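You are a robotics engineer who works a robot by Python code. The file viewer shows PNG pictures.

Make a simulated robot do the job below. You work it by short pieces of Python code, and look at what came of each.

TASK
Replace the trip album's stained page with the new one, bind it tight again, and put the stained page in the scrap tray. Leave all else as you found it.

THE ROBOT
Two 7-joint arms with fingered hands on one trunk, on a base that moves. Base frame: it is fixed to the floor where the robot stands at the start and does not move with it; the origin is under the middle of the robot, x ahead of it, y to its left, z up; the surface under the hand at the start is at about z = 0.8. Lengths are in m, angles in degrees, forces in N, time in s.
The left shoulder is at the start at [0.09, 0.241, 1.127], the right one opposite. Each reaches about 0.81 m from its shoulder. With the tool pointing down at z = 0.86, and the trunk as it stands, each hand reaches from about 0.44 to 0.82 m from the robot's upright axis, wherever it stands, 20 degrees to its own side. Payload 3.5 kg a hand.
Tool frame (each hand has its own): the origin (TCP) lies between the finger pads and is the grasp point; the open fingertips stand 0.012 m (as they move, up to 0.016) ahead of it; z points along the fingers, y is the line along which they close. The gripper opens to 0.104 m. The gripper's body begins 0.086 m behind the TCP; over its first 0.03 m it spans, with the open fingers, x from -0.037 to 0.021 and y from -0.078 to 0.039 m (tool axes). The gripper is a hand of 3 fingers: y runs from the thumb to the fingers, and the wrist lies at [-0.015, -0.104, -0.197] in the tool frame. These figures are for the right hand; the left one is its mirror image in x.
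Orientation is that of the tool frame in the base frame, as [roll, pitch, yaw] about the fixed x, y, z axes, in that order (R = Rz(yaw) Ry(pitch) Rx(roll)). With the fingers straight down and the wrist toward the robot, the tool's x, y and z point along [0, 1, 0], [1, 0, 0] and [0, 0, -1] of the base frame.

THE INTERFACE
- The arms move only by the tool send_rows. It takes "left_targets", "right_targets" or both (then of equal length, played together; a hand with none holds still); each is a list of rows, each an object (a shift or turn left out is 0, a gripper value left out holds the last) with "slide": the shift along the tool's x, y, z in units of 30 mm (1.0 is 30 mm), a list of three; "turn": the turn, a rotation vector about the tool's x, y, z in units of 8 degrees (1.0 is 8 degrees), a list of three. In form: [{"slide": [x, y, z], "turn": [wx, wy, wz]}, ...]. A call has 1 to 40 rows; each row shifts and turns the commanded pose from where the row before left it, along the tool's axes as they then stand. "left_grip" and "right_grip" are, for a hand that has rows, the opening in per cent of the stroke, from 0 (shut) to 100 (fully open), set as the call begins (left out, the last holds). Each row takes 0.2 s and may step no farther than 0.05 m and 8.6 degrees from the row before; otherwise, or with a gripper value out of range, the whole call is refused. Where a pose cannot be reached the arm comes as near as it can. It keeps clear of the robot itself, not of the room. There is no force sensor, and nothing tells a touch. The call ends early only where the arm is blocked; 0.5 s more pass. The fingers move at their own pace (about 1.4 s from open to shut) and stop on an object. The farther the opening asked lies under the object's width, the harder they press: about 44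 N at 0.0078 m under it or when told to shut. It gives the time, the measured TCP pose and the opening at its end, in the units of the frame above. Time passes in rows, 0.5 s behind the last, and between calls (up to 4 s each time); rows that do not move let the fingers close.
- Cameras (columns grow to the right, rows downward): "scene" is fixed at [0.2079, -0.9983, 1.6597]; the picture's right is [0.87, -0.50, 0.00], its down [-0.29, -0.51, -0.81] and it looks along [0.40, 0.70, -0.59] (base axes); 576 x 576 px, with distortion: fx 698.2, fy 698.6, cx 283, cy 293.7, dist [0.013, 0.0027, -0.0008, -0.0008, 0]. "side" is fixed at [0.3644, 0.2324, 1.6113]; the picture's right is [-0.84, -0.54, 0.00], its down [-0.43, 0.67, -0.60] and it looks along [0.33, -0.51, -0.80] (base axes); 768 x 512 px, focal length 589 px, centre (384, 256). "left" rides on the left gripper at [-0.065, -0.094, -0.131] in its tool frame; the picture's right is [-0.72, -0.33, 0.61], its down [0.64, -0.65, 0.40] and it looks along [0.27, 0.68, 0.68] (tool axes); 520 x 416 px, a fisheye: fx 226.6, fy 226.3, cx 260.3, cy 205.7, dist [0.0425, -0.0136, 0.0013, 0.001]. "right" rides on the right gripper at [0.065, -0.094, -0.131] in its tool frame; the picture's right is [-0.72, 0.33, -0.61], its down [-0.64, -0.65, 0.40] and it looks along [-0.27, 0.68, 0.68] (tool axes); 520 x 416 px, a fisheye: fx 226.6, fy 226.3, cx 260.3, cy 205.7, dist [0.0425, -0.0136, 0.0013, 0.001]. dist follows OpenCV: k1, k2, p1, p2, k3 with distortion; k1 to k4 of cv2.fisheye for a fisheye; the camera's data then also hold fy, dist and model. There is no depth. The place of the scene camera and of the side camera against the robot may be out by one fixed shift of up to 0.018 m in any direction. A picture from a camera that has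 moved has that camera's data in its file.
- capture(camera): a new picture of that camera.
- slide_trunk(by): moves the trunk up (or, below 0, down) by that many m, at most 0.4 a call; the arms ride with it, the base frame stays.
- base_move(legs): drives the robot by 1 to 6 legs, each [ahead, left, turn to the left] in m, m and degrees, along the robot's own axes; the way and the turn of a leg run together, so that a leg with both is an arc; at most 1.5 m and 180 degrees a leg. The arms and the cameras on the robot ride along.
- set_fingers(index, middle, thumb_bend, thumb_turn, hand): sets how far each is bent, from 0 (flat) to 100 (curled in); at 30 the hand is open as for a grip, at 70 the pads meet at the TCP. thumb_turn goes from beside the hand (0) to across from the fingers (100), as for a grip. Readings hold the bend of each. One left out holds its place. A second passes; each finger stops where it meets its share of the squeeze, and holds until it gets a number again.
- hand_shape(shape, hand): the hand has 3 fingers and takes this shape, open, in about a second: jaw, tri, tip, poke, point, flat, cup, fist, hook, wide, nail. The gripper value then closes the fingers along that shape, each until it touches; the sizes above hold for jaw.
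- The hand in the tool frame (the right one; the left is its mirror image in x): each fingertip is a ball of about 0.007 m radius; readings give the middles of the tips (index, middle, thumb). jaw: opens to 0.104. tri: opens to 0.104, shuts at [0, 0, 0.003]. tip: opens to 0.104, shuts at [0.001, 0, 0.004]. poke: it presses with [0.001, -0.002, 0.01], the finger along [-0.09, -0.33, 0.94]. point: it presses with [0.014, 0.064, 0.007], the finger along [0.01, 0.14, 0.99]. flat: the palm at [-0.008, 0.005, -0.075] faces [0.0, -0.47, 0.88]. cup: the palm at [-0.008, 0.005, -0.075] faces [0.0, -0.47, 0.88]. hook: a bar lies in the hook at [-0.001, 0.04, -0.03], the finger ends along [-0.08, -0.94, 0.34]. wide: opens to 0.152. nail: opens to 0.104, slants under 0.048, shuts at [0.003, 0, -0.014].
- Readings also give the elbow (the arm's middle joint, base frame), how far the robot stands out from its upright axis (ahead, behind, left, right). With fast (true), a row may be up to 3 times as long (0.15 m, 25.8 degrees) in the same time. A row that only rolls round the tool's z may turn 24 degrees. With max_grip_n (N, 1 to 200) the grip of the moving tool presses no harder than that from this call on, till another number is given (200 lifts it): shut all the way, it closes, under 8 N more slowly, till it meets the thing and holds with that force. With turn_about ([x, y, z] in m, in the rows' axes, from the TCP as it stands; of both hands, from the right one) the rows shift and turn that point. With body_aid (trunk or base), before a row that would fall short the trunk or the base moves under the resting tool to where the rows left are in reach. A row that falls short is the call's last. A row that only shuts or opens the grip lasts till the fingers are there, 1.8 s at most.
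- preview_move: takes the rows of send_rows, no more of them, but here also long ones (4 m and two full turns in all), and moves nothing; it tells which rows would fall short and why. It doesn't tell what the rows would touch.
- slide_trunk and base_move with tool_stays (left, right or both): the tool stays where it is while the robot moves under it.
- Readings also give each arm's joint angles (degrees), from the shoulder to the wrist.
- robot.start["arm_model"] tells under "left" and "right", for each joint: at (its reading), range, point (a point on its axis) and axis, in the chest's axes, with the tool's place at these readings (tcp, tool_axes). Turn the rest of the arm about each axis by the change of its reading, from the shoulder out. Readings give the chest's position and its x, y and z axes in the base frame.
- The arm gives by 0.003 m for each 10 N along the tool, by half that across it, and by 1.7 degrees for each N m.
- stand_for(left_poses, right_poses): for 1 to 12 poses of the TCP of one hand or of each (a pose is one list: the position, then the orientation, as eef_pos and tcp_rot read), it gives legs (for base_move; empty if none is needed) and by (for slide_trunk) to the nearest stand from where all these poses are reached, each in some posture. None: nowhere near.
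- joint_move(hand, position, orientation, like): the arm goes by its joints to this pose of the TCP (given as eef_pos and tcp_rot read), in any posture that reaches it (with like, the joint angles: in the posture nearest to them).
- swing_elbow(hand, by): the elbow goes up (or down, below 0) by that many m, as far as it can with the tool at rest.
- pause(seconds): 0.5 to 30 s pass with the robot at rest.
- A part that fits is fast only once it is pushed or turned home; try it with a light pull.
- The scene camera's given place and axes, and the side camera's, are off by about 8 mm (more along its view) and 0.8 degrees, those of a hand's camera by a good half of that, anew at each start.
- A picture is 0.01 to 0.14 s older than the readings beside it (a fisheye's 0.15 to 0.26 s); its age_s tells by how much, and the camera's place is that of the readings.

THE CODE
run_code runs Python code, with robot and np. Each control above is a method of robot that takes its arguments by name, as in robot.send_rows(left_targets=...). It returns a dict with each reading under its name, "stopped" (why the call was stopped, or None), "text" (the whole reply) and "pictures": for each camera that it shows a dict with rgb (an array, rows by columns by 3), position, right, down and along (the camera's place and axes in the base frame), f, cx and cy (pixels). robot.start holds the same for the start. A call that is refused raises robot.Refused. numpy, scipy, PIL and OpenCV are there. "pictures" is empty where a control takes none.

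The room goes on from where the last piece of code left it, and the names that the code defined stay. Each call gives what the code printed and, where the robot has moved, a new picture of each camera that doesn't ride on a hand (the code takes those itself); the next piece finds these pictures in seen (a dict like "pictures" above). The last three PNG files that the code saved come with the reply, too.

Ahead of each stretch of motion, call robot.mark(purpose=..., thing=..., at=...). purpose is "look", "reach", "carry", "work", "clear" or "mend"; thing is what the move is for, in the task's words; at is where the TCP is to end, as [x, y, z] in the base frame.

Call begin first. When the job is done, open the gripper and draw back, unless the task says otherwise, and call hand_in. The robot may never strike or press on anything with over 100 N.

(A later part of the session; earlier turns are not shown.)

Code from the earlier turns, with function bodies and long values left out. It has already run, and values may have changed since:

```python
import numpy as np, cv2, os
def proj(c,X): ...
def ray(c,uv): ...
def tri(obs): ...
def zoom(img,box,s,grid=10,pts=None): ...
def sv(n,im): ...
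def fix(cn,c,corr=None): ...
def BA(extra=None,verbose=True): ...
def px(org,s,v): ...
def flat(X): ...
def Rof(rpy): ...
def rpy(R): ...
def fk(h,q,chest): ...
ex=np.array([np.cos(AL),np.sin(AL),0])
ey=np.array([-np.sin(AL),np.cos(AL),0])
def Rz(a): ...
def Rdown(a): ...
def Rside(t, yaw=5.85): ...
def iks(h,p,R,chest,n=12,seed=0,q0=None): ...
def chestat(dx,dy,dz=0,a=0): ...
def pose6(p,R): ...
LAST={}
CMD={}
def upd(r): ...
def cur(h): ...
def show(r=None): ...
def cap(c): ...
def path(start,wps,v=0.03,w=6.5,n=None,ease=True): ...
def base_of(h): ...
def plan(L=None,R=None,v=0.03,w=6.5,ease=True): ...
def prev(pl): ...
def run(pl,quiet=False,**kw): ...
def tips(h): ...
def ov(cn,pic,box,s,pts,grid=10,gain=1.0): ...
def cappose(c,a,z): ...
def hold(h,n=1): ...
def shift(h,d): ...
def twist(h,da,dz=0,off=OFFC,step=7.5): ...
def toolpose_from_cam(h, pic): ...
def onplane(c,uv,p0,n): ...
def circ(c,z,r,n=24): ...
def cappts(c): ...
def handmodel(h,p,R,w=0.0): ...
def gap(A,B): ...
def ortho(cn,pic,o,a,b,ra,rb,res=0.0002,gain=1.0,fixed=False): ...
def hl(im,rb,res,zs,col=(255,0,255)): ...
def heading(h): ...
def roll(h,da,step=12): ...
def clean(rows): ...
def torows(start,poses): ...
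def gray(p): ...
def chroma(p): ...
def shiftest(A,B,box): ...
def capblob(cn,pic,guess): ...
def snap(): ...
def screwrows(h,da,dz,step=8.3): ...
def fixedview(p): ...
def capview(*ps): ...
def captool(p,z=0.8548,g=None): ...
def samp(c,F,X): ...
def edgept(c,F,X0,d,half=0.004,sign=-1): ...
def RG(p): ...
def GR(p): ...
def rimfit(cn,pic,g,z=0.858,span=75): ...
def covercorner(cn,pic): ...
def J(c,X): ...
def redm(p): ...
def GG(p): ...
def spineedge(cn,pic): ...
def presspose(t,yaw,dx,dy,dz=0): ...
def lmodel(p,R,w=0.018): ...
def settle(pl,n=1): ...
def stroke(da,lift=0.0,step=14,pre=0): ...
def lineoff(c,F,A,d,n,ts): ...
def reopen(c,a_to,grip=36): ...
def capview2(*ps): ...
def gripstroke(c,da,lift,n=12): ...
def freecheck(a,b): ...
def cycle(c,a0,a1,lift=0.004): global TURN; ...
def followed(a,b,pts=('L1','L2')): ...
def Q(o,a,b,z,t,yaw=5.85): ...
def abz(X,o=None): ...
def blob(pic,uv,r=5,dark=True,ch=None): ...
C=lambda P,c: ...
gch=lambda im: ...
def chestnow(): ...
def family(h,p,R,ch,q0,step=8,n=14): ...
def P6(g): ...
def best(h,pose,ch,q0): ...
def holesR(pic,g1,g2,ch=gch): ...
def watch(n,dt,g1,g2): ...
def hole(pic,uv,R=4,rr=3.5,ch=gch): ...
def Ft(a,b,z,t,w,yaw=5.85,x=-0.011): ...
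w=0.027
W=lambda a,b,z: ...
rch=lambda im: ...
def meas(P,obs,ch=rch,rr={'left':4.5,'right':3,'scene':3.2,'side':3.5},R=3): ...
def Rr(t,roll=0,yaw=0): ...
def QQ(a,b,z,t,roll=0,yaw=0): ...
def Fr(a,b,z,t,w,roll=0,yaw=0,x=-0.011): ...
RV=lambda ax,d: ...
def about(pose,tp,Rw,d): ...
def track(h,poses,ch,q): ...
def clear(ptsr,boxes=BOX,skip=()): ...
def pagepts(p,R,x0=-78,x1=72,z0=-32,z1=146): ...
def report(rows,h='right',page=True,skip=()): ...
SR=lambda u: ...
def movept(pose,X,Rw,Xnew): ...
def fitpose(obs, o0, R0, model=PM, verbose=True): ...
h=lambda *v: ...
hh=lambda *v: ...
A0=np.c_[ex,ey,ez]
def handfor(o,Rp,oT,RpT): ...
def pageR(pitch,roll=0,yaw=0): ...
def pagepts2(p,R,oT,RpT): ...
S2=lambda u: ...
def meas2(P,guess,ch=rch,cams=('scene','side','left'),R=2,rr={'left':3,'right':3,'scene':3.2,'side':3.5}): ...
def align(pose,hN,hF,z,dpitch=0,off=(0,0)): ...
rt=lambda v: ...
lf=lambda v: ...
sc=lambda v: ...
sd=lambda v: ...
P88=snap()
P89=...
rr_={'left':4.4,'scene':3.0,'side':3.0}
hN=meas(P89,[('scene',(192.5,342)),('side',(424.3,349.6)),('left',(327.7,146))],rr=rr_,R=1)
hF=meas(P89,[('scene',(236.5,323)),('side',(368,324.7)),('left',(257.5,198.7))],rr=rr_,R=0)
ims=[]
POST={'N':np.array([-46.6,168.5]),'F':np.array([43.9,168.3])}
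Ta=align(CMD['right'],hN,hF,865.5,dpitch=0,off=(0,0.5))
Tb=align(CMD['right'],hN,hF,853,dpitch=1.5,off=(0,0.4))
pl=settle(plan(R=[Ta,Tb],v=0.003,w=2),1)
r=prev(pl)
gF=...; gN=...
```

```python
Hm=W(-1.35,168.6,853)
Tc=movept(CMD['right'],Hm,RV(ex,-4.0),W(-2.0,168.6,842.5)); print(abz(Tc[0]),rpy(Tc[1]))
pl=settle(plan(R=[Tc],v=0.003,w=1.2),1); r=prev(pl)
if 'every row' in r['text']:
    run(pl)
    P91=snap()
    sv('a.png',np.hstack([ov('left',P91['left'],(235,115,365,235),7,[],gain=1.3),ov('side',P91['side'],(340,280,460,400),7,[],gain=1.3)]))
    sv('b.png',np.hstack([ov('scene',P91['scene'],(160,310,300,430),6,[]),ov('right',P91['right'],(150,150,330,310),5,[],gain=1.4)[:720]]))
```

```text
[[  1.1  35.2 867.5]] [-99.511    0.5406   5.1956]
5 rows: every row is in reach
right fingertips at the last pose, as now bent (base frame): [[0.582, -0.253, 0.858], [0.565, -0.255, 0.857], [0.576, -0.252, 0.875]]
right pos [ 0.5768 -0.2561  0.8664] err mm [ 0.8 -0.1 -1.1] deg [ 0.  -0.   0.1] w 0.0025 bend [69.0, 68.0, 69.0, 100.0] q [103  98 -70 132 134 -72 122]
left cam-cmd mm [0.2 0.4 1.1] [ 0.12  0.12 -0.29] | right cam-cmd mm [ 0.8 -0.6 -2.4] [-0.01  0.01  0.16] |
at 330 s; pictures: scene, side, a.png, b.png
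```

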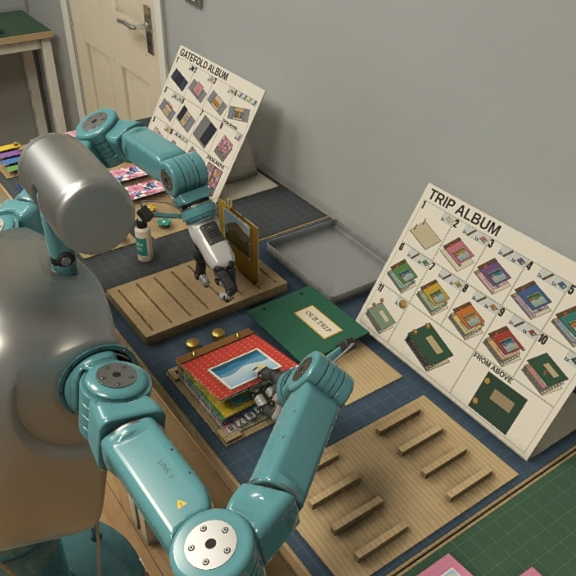

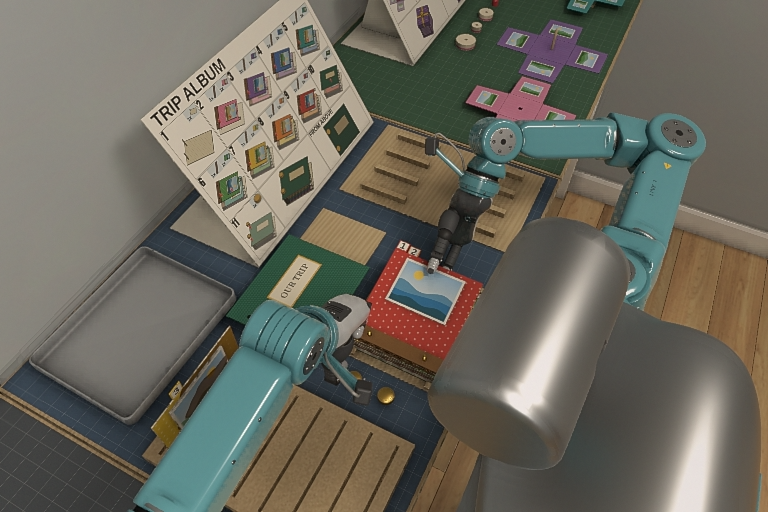

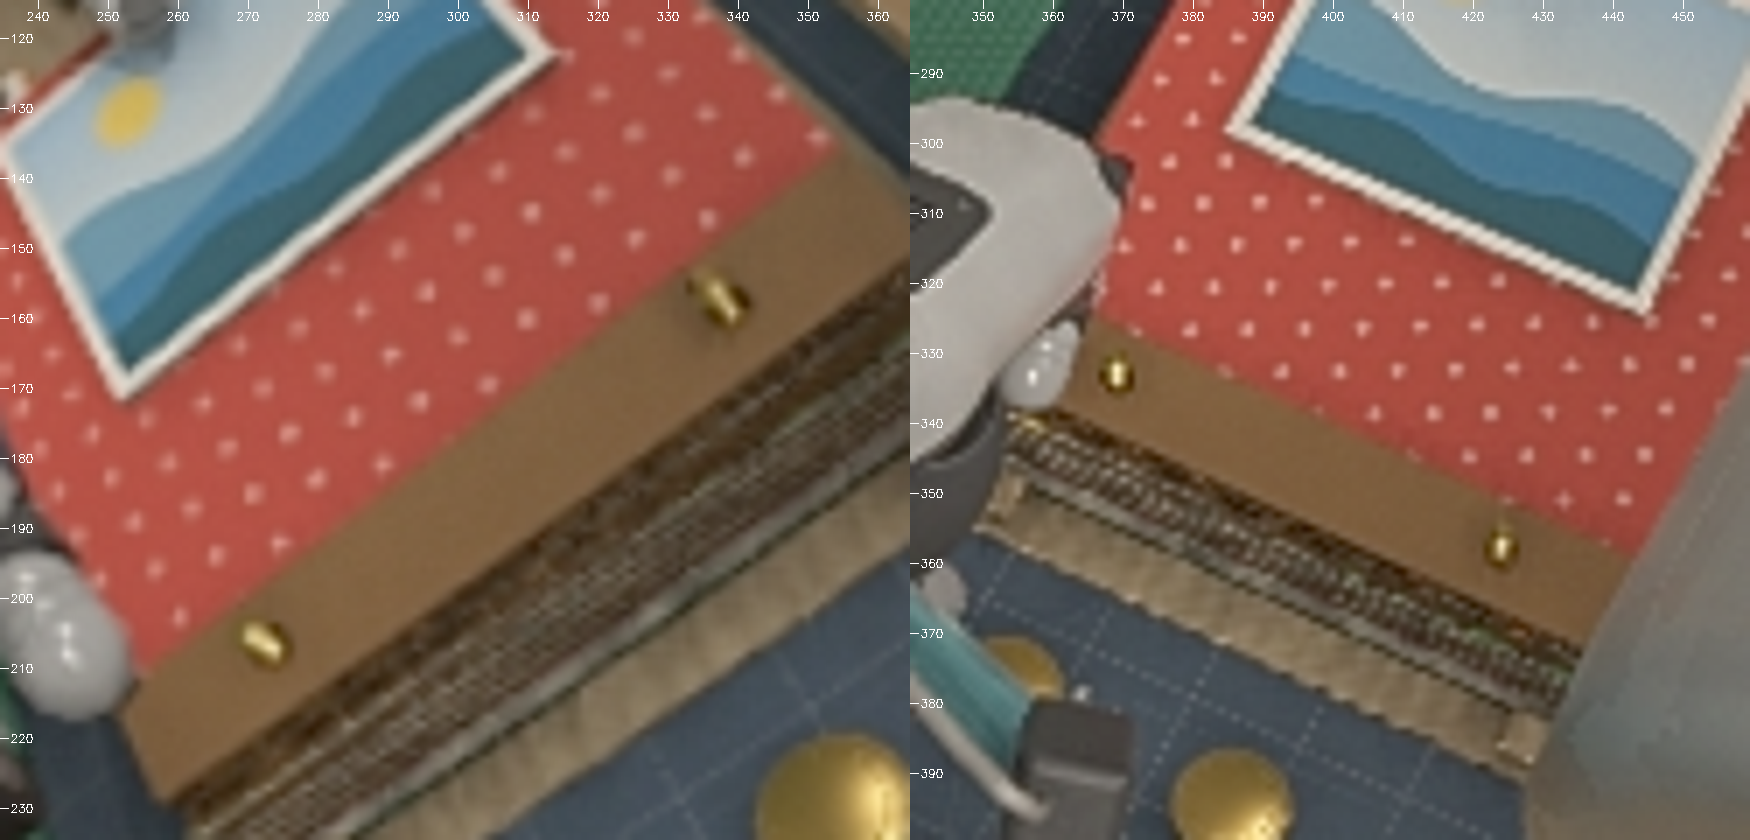

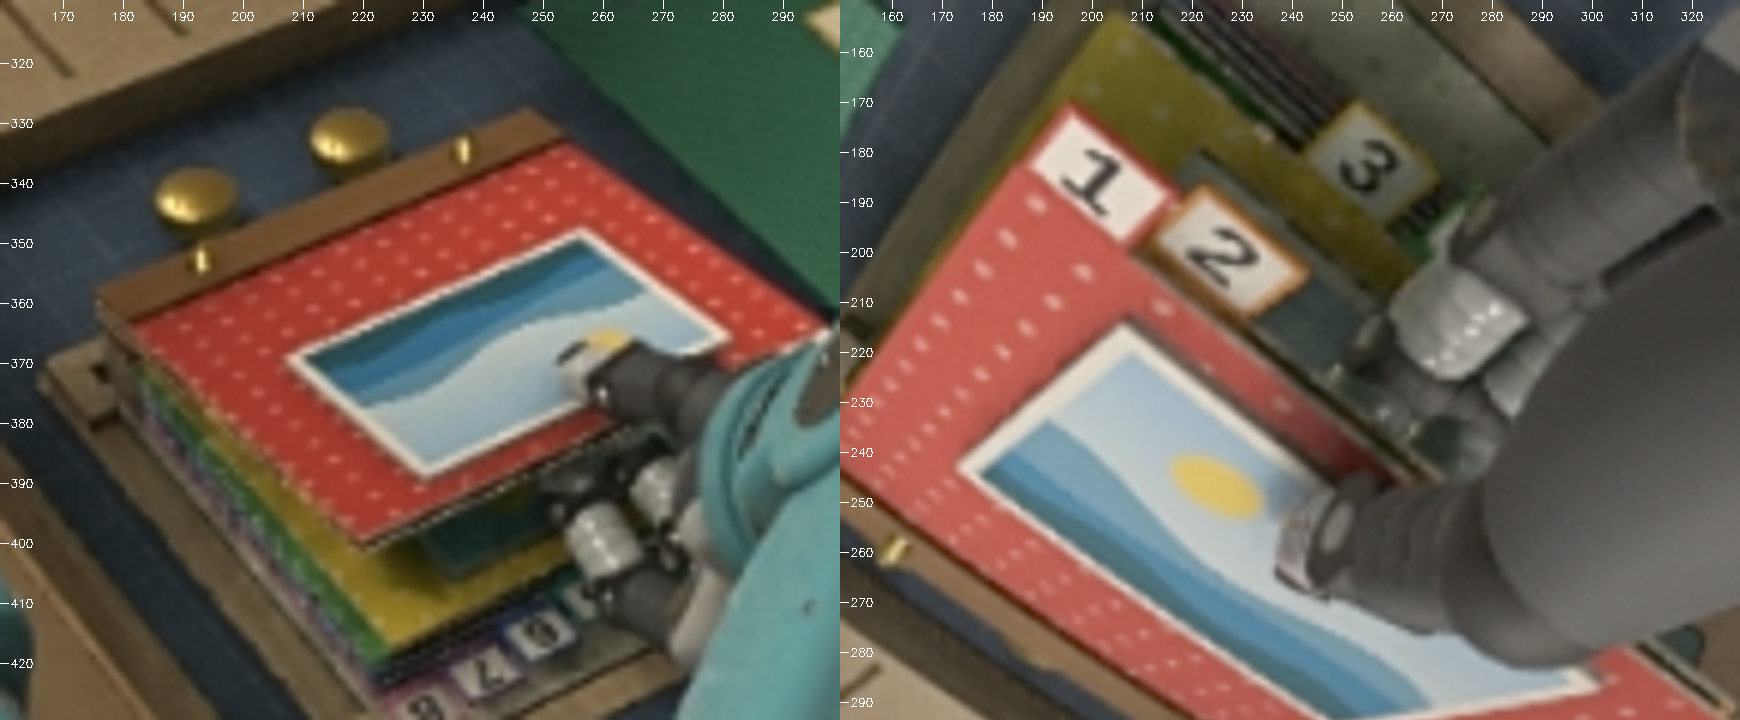

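```python
o=W(185,140,833)
ims=[ortho(c,P91[c],o,ex,ey,(-0.1,0.1),(-0.15,0.12),0.0003,1.3) for c in ('side','scene')]
for im in ims:
    for a in range(90,290,10):
        X=int((a-85)/0.3); cv2.line(im,(X,0),(X,8),(255,255,255),1); cv2.line(im,(X,im.shape[0]-8),(X,im.shape[0]),(255,255,255),1)
        if a%20==0: cv2.putText(im,str(a),(X-12,20),0,0.38,(255,255,255),1)
    for b in range(0,260,10):
        Y=int((260-b)/0.3); cv2.line(im,(0,Y),(8,Y),(255,255,255),1); cv2.putText(im,str(b),(10,Y+4),0,0.38,(255,255,255),1)
sv('a.png',np.hstack(ims))
```

```text
at 330 s; pictures: a.png
```

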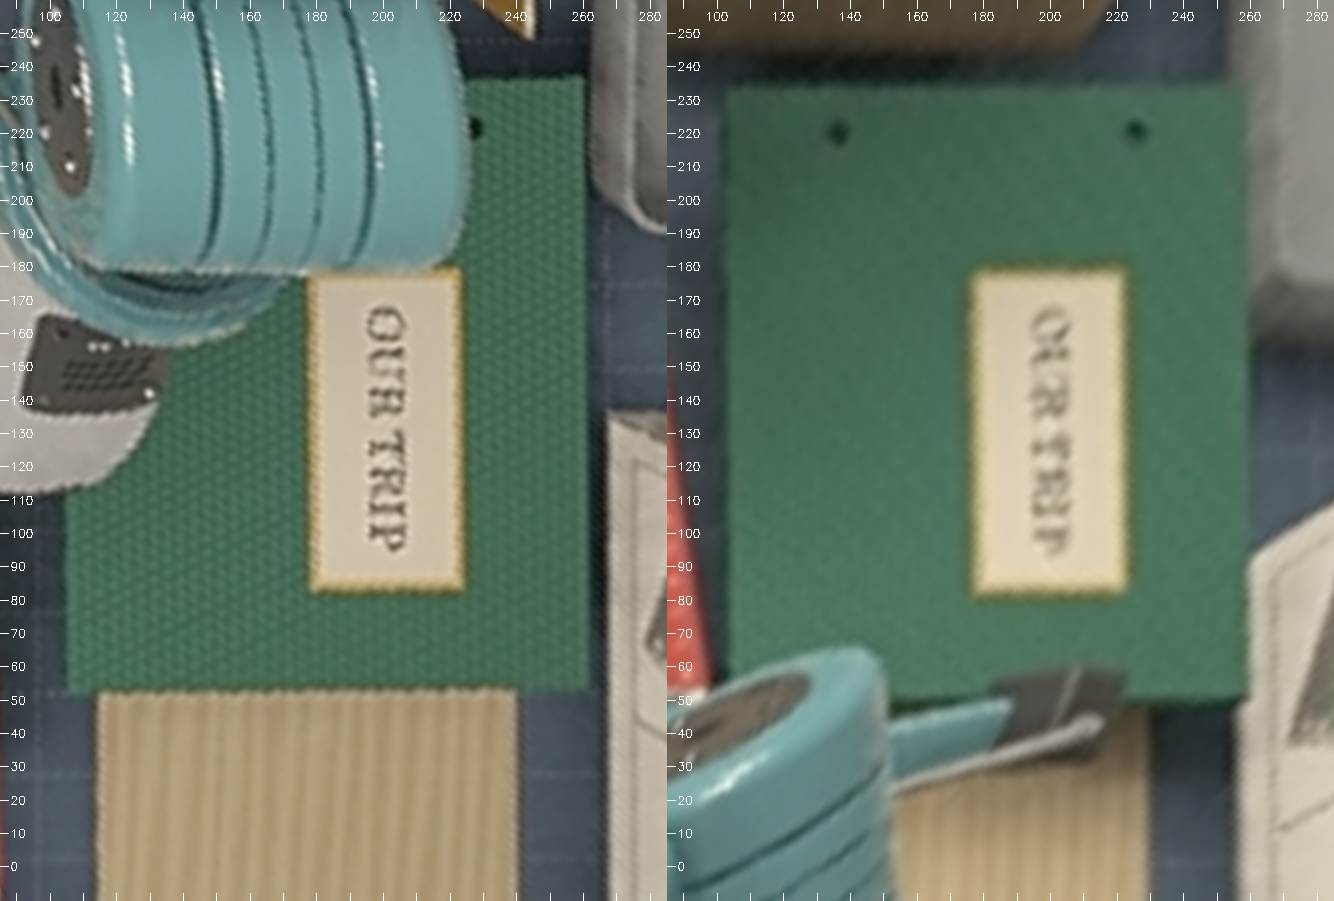

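```python
wp=[Fr(-4,35,852.5,12,w),Fr(20,33,851.5,13,w),Fr(43,24,850,17,w),Fr(50.5,12,844,23,w),Fr(47.5,8.8,834,28.5,w),Fr(47,8.5,825,33,w),Fr(48,-16,825.5,33,w)]
pl=plan(R=wp,v=0.011,w=3.2); r=prev(pl)
print([abz(x[0])[0].round(1).tolist() for x in pl['right'][:4]])
if 'every row' in r['text']:
    robot.mark(purpose="clear",thing="the two upper pages, let down onto the album",at=wp[-1][0].tolist())
    run(settle(pl,1),right_grip=26)
    P92=snap()
    sv('a.png',np.hstack([ov('left',P92['left'],(205,85,375,235),6,[],gain=1.3),ov('side',P92['side'],(350,230,500,380),6,[],gain=1.3)]))
    sv('b.png',np.hstack([ov('scene',P92['scene'],(160,310,320,450),6,[]),ov('right',P92['right'],(150,130,360,340),4,[],gain=1.4)]))
```

```text
14 rows: every row is in reach
right fingertips at the last pose, as now bent (base frame): [[0.645, -0.294, 0.835], [0.628, -0.297, 0.834], [0.638, -0.286, 0.851]]
[[4.7, 35.0, 872.4], [13.8, 34.5, 873.3], [25.1, 33.7, 872.8], [36.2, 32.4, 872.2]]
right pos [ 0.6398 -0.295   0.8422] err mm [ 1.8 -1.3 -2.9] deg [-0.  -0.   0.2] w 0.0253 bend [59.0, 59.0, 61.0, 100.0] q [107  82 -67 122 113 -92 133]
left cam-cmd mm [0.2 0.5 1.1] [ 0.11  0.13 -0.28] | right cam-cmd mm [ 1.2 -2.1 -2.2] [-0.12  0.13  0.37] |
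at 333 s; pictures: scene, side, a.png, b.png
```

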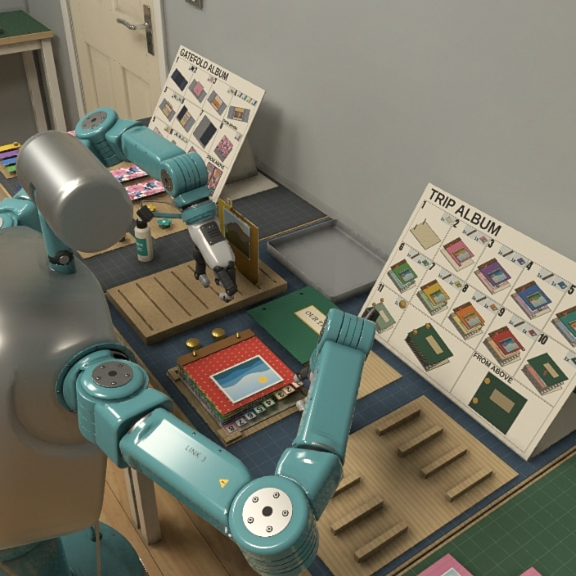

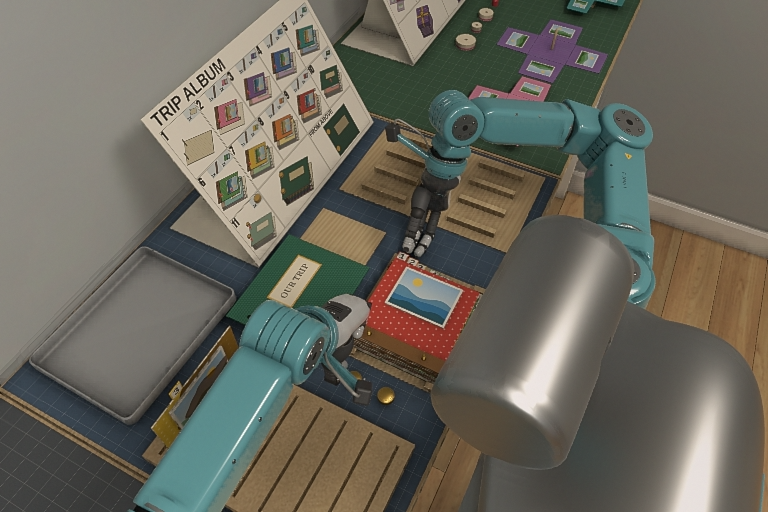

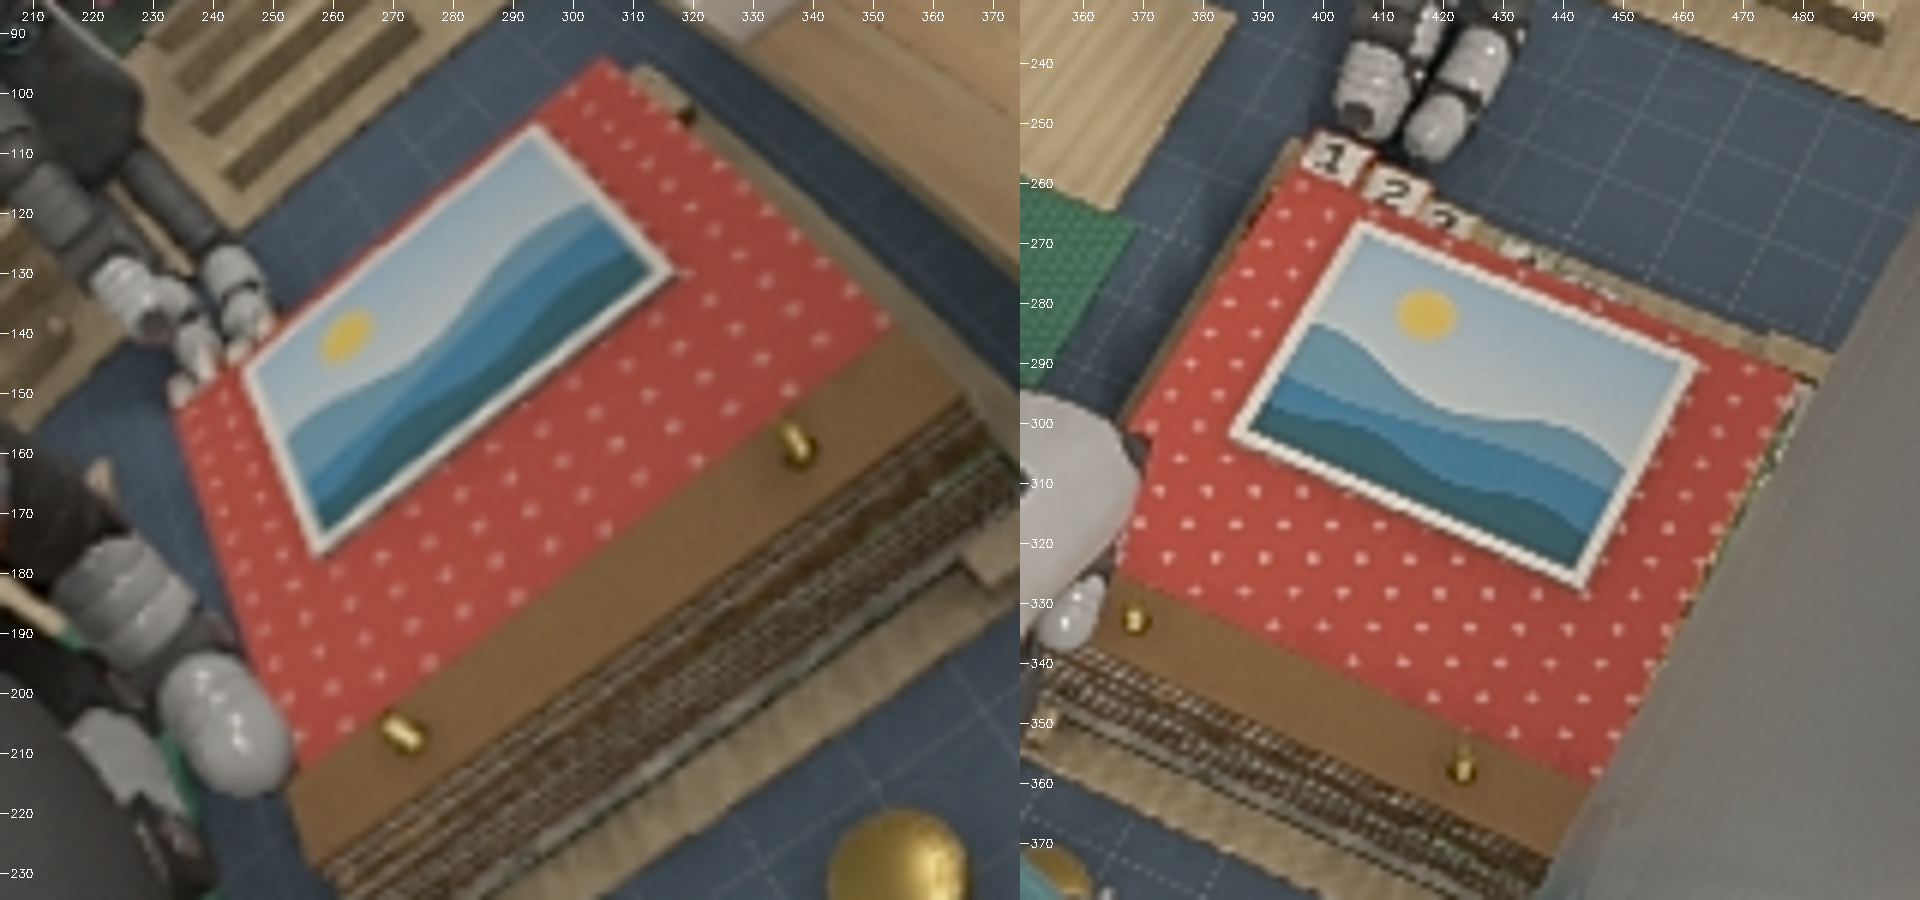

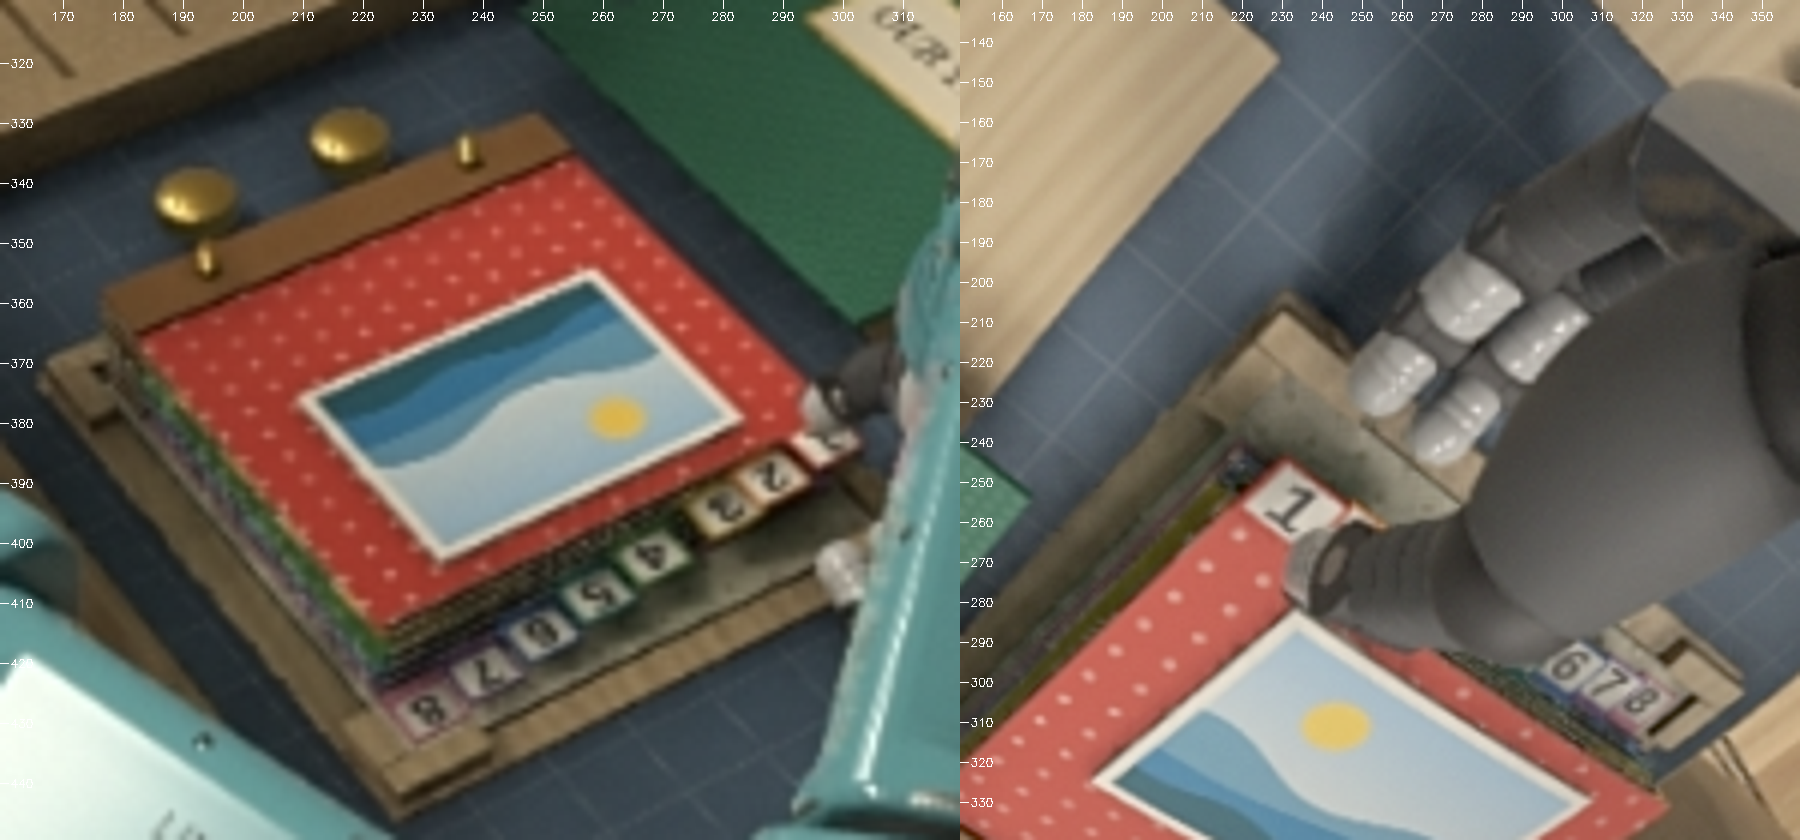

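```python
wp=[Fr(88,-17,828,33,w),Fr(145,8,826,32.5,w),Fr(168,38,822.5,32,w),Fr(168.5,63,822,32,w)]
pl=plan(R=wp,v=0.018,w=3.2); r=prev(pl)
old=CMD['right']; CMD['right']=wp[-1]
wp2=[Fr(168.5,63.5,829,24,w),Fr(168.5,64,836,9.5,w)]
allp={'right':pl['right']+plan(R=wp2,v=0.008,w=3.5)['right']}; CMD['right']=old
r2=prev(allp)
if 'every row' in r['text'] and 'every row' in r2['text']:
    robot.mark(purpose="reach",thing="the album's cover",at=wp2[-1][0].tolist())
    run(settle(pl,1))
    P93=snap()
    sv('a.png',np.hstack([ov('right',P93['right'],(150,130,360,340),4,[],gain=1.4),ov('side',P93['side'],(270,170,410,310),6,[],gain=1.3)]))
```

```text
11 rows: every row is in reach
right fingertips at the last pose, as now bent (base frame): [[0.757, -0.21, 0.82], [0.74, -0.212, 0.82], [0.749, -0.189, 0.857]]
19 rows: every row is in reach
right fingertips at the last pose, as now bent (base frame): [[0.757, -0.209, 0.834], [0.74, -0.211, 0.834], [0.75, -0.204, 0.877]]
right pos [ 0.7496 -0.2026  0.8398] err mm [-0.3  0.5 -2. ] deg [ 0.1  0.1 -0.1] w 0.0253 bend [59.0, 59.0, 61.0, 100.0] q [113  55 -75  99 107 -90 136]
left cam-cmd mm [0.2 0.4 1.1] [ 0.12  0.12 -0.29] | right cam-cmd mm [ 0.4 -0.7 -2.1] [0.06 0.11 0.08] |
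at 336 s; pictures: scene, side, a.png
```

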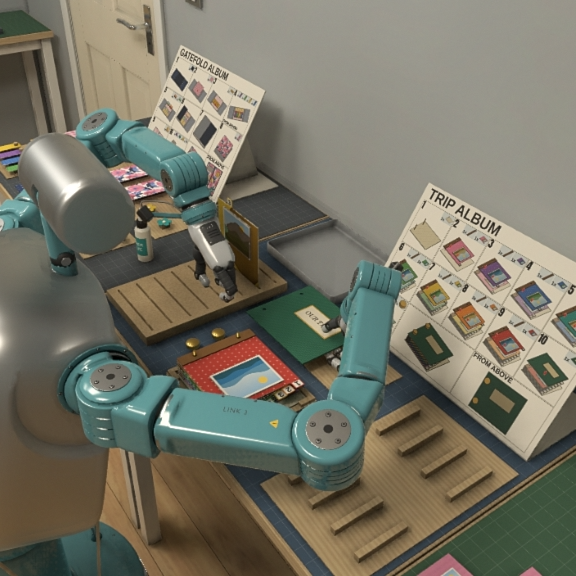

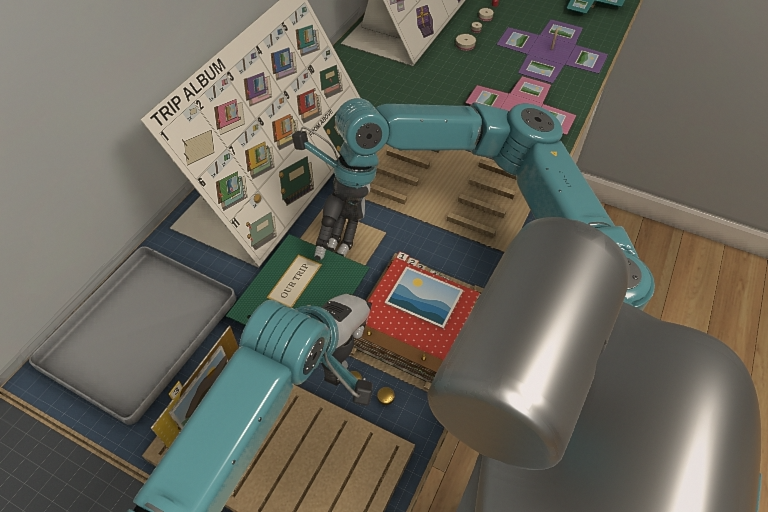

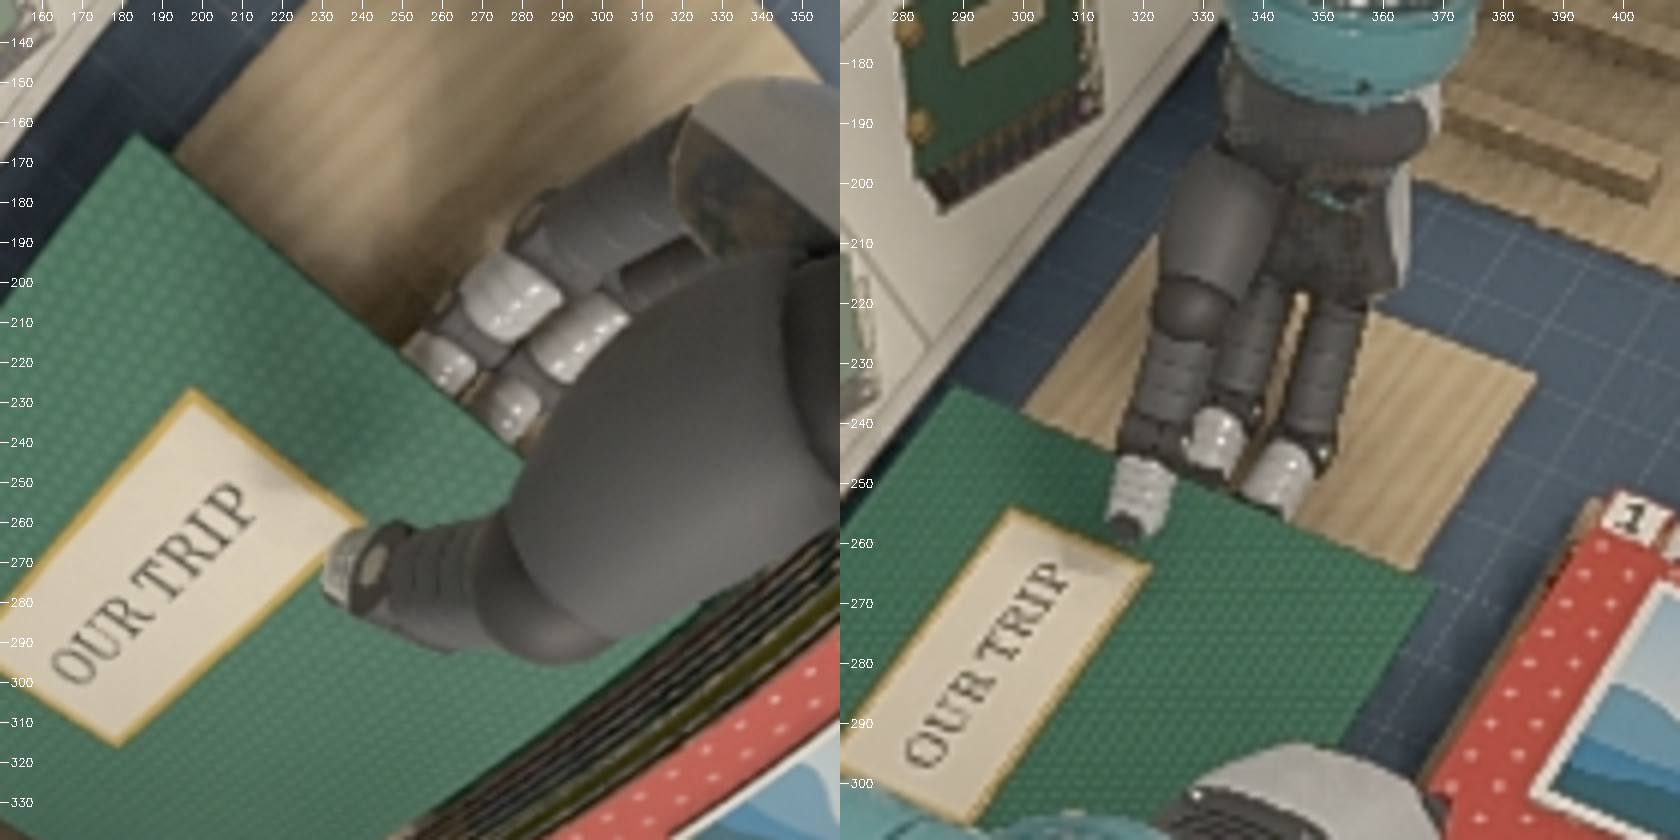

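```python
pl=plan(R=wp2,v=0.008,w=3.8); run(pl)
hold={'right':[CMD['right']]*3}
run(hold,right_grip=0,max_grip_n=15)
print(LAST['right_fingertips'])
P94=snap()
sv('a.png',np.hstack([ov('right',P94['right'],(130,130,340,340),4,[],gain=1.4),ov('scene',P94['scene'],(240,260,380,400),6,[],gain=1.3)]))
```

```text
right pos [ 0.7519 -0.2103  0.8555] err mm [ 1.3 -0.1 -1.5] deg [0.  0.  0.1] w 0.0253 bend [59.0, 59.0, 61.0, 100.0] q [102  63 -68  95 123 -79 122]
right pos [ 0.7518 -0.2103  0.8554] err mm [ 1.2 -0.1 -1.6] deg [-0.1  0.1  0.2] w 0.0 bend [70.0, 70.0, 70.0, 100.0] q [102  62 -68  95 123 -79 122]
[[0.0057, 0.0063, 0.0041], [-0.0113, 0.0064, 0.0019], [0.0001, -0.0074, 0.003]]
left cam-cmd mm [0.2 0.4 1.1] [ 0.12  0.12 -0.29] | right cam-cmd mm [ 0.6 -1.5 -2.5] [-0.23  0.1  -0.03] |
at 339 s; pictures: scene, side, a.png
```

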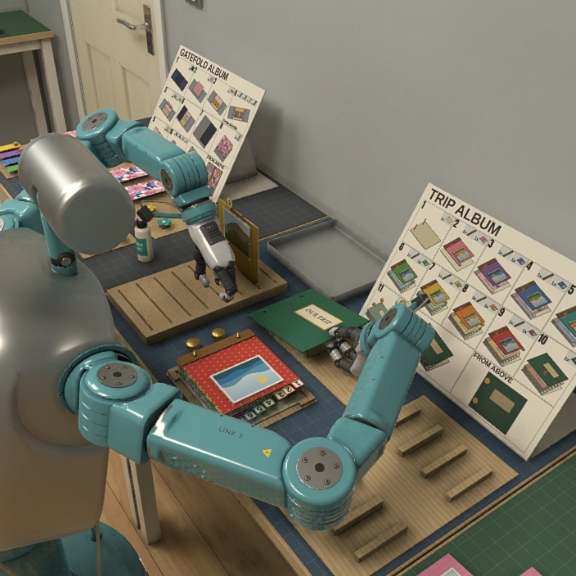

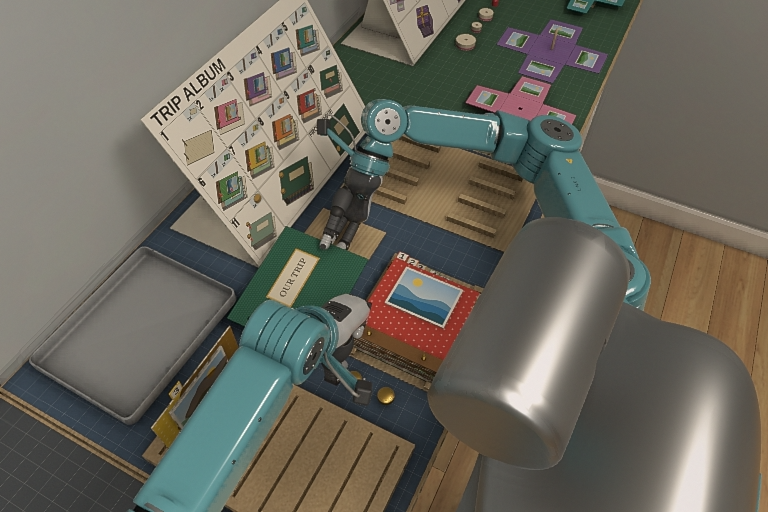

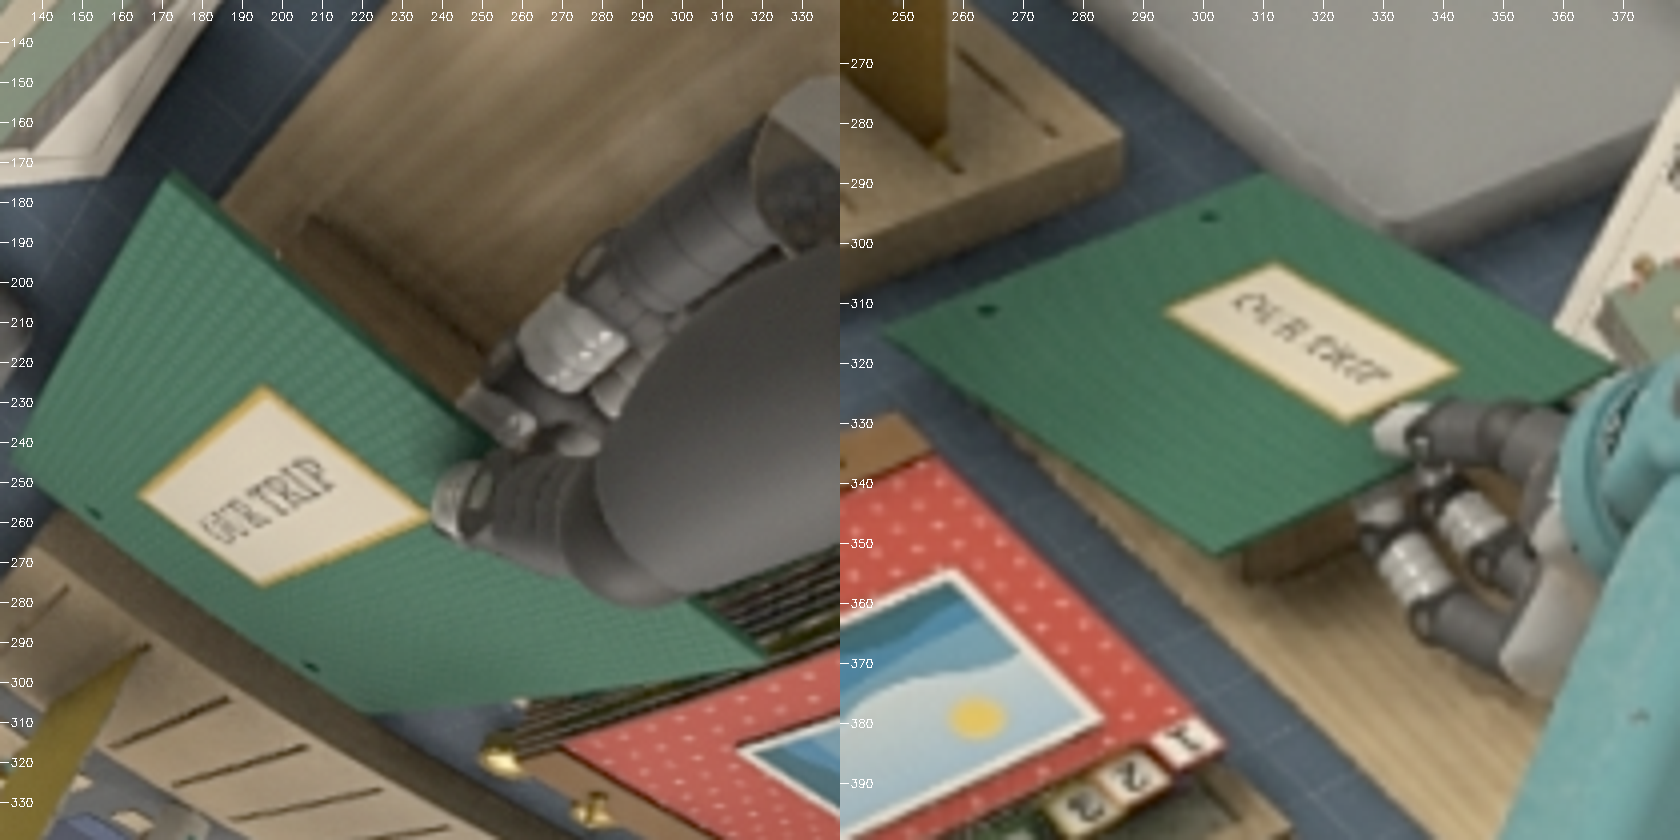

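```python
print(abz(CMD['right'][0]))
pl=settle(plan(R=[QQ(179.5,61,868,5),QQ(178,42,884,1.5),QQ(165,14,890,0)],v=0.012,w=2.2),1); r=prev(pl)
if 'every row' in r['text']:
    robot.mark(purpose="carry",thing="the album's cover",at=W(-4,9,885).tolist())
    run(pl)
    print(LAST['right_fingertips'])
    P95=snap()
    sv('a.png',np.hstack([zoom(P95['right']['rgb'],(100,140,340,380),3),zoom(P95['scene']['rgb'],(230,250,410,430),4)]))
    sv('b.png',zoom(P95['side']['rgb'],(200,170,460,370),4))
```

```text
[[179.5  62.9 857. ]]
9 rows: every row is in reach
right fingertips at the last pose, as now bent (base frame): [[0.747, -0.256, 0.883], [0.73, -0.259, 0.883], [0.741, -0.258, 0.896]]
right pos [ 0.7419 -0.261   0.888 ] err mm [ 0.7 -0.6 -2. ] deg [-0.1 -0.1  0.3] w 0.0 bend [70.0, 70.0, 70.0, 100.0] q [100  69 -65  91 134 -82 112]
[[0.0053, 0.0056, 0.0035], [-0.0113, 0.0064, 0.0019], [0.0001, -0.0074, 0.003]]
left cam-cmd mm [0.2 0.4 1.1] [ 0.11  0.13 -0.28] | right cam-cmd mm [-0.1 -0.7 -2.5] [-0.18 -0.13  0.46] |
at 341 s; pictures: scene, side, a.png, b.png
```

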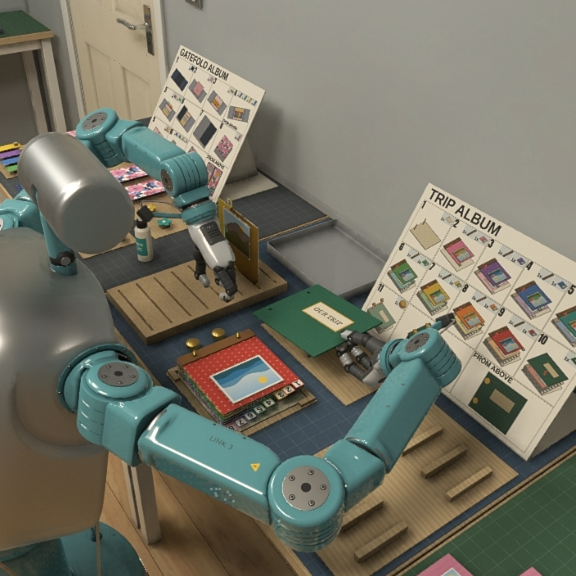

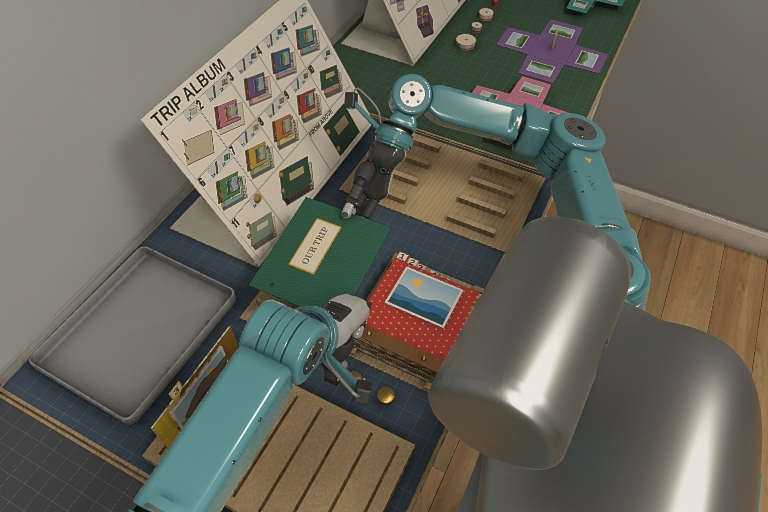

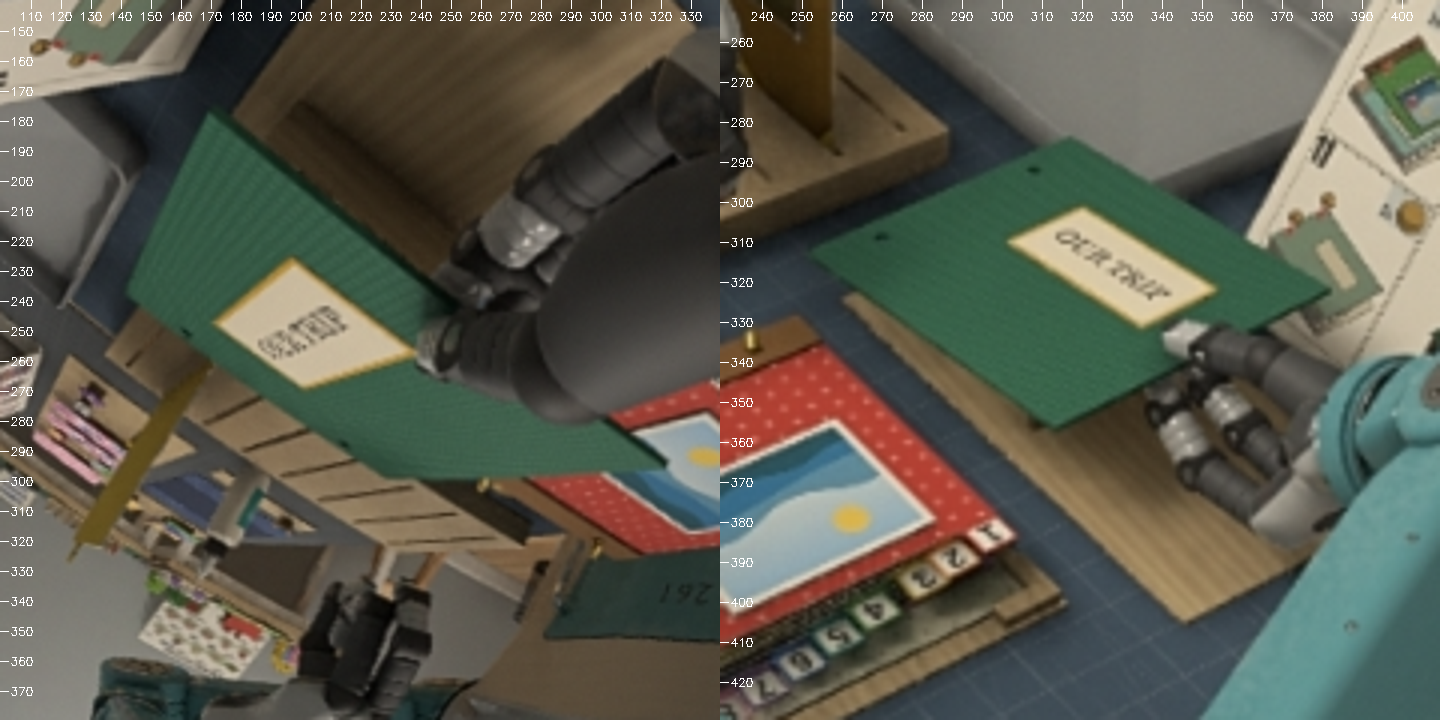

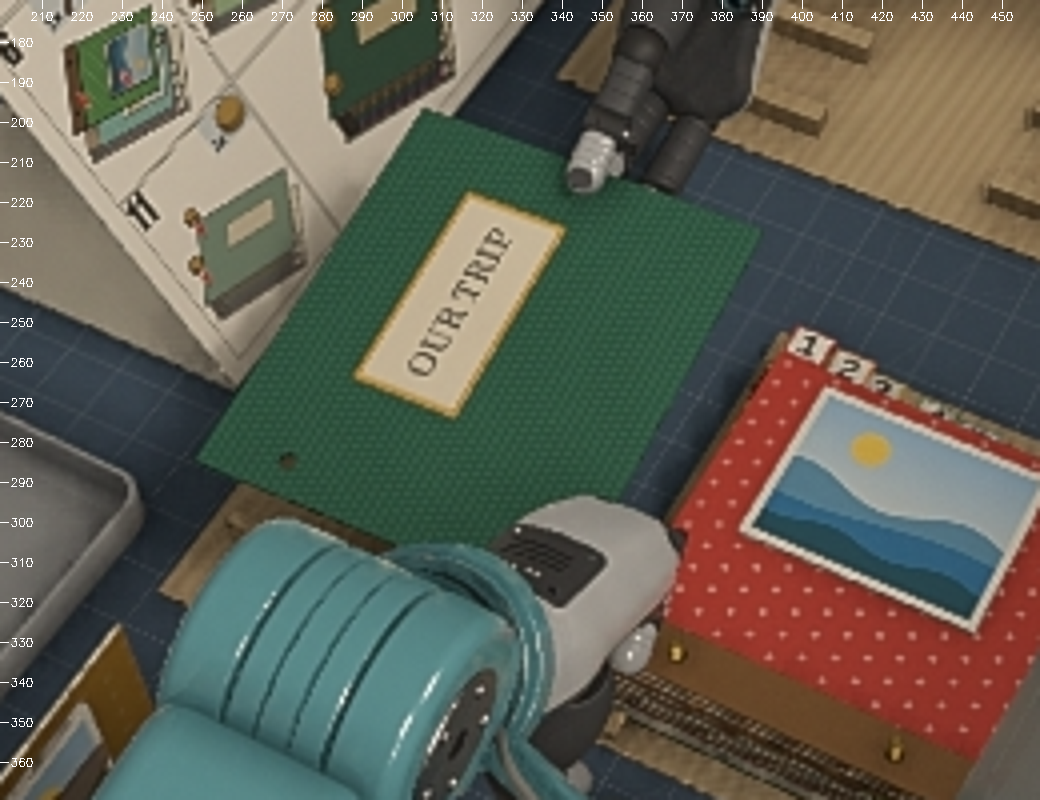

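```python
cs,cd,cr=C(P95,'scene'),C(P95,'side'),C(P95,'right')
# cover model in mm (u along a, v along b from fore-edge, n up), top face
CM_={'fn':(-78,0,0),'ff':(78,0,0),'sn':(-78,183,0),'sf':(78,183,0),'hN':(-45,170.5,0),'hF':(45,170.5,0)}
obs=[(cs,'fn',px((230,250),4,(1054-720,424))),(cs,'ff',px((230,250),4,(1330-720,287))),(cs,'sn',px((230,250),4,(806-720,251))),(cs,'sf',px((230,250),4,(1071-720,136))),
     (cs,'hN',px((230,250),4,(881-720,237))),(cs,'hF',px((230,250),4,(1034-720,170))),
     (cd,'fn',px((200,170),4,(762,230))),(cd,'ff',px((200,170),4,(425,107))),(cd,'sf',px((200,170),4,(196,460))),(cd,'hF',px((200,170),4,(288,461))),
     (cr,'hF',px((100,140),3,(186,333))),(cr,'hN',px((100,140),3,(344,444))),(cr,'ff',px((100,140),3,(209,113))),(cr,'fn',px((100,140),3,(666,470)))]
o,R=fitpose(obs,W(168,2,890),A0,CM_)
for k,v in CM_.items(): print(k,abz(o+R@np.array(v)/1000))
hN,hF=[o+R@np.array(CM_[k])/1000 for k in('hN','hF')]
ims=[]
for k in 'NF':
    row=[]
    for c in ('left','side','scene'):
        u=np.round(proj(C(P95,c),W(*POST[k],846))[0]).astype(int)
        row.append(ov(c,P95[c],(u[0]-14,u[1]-14,u[0]+14,u[1]+14),18,[W(*POST[k],z) for z in (841.4,847,852)],grid=5,gain=1.4))
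    ims.append(np.hstack(row))
sv('a.png',np.vstack(ims))
```

```text
[('fn', [-0.6, 0.4]), ('ff', [-0.4, -0.1]), ('sn', [-0.3, 0.2]), ('sf', [-0.6, -0.1]), ('hN', [-0.6, -0.1]), ('hF', [-0.7, -0.3]), ('fn', [1.8, -0.5]), ('ff', [1.2, -0.6]), ('sf', [1.2, -0.2]), ('hF', [0.8, 0.6]), ('hF', [-1.2, -0.7]), ('hN', [-1.4, -0.3]), ('ff', [-0.6, -0.8]), ('fn', [-0.4, -0.1])]
fn [[ 89.6   2.8 892.5]]
ff [[245.5   7.9 893.2]]
sn [[ 83.8 184.2 869.4]]
sf [[239.7 189.3 870.2]]
hN [[117.2 172.9 871.2]]
hF [[207.1 175.9 871.6]]
at 341 s; pictures: a.png
```

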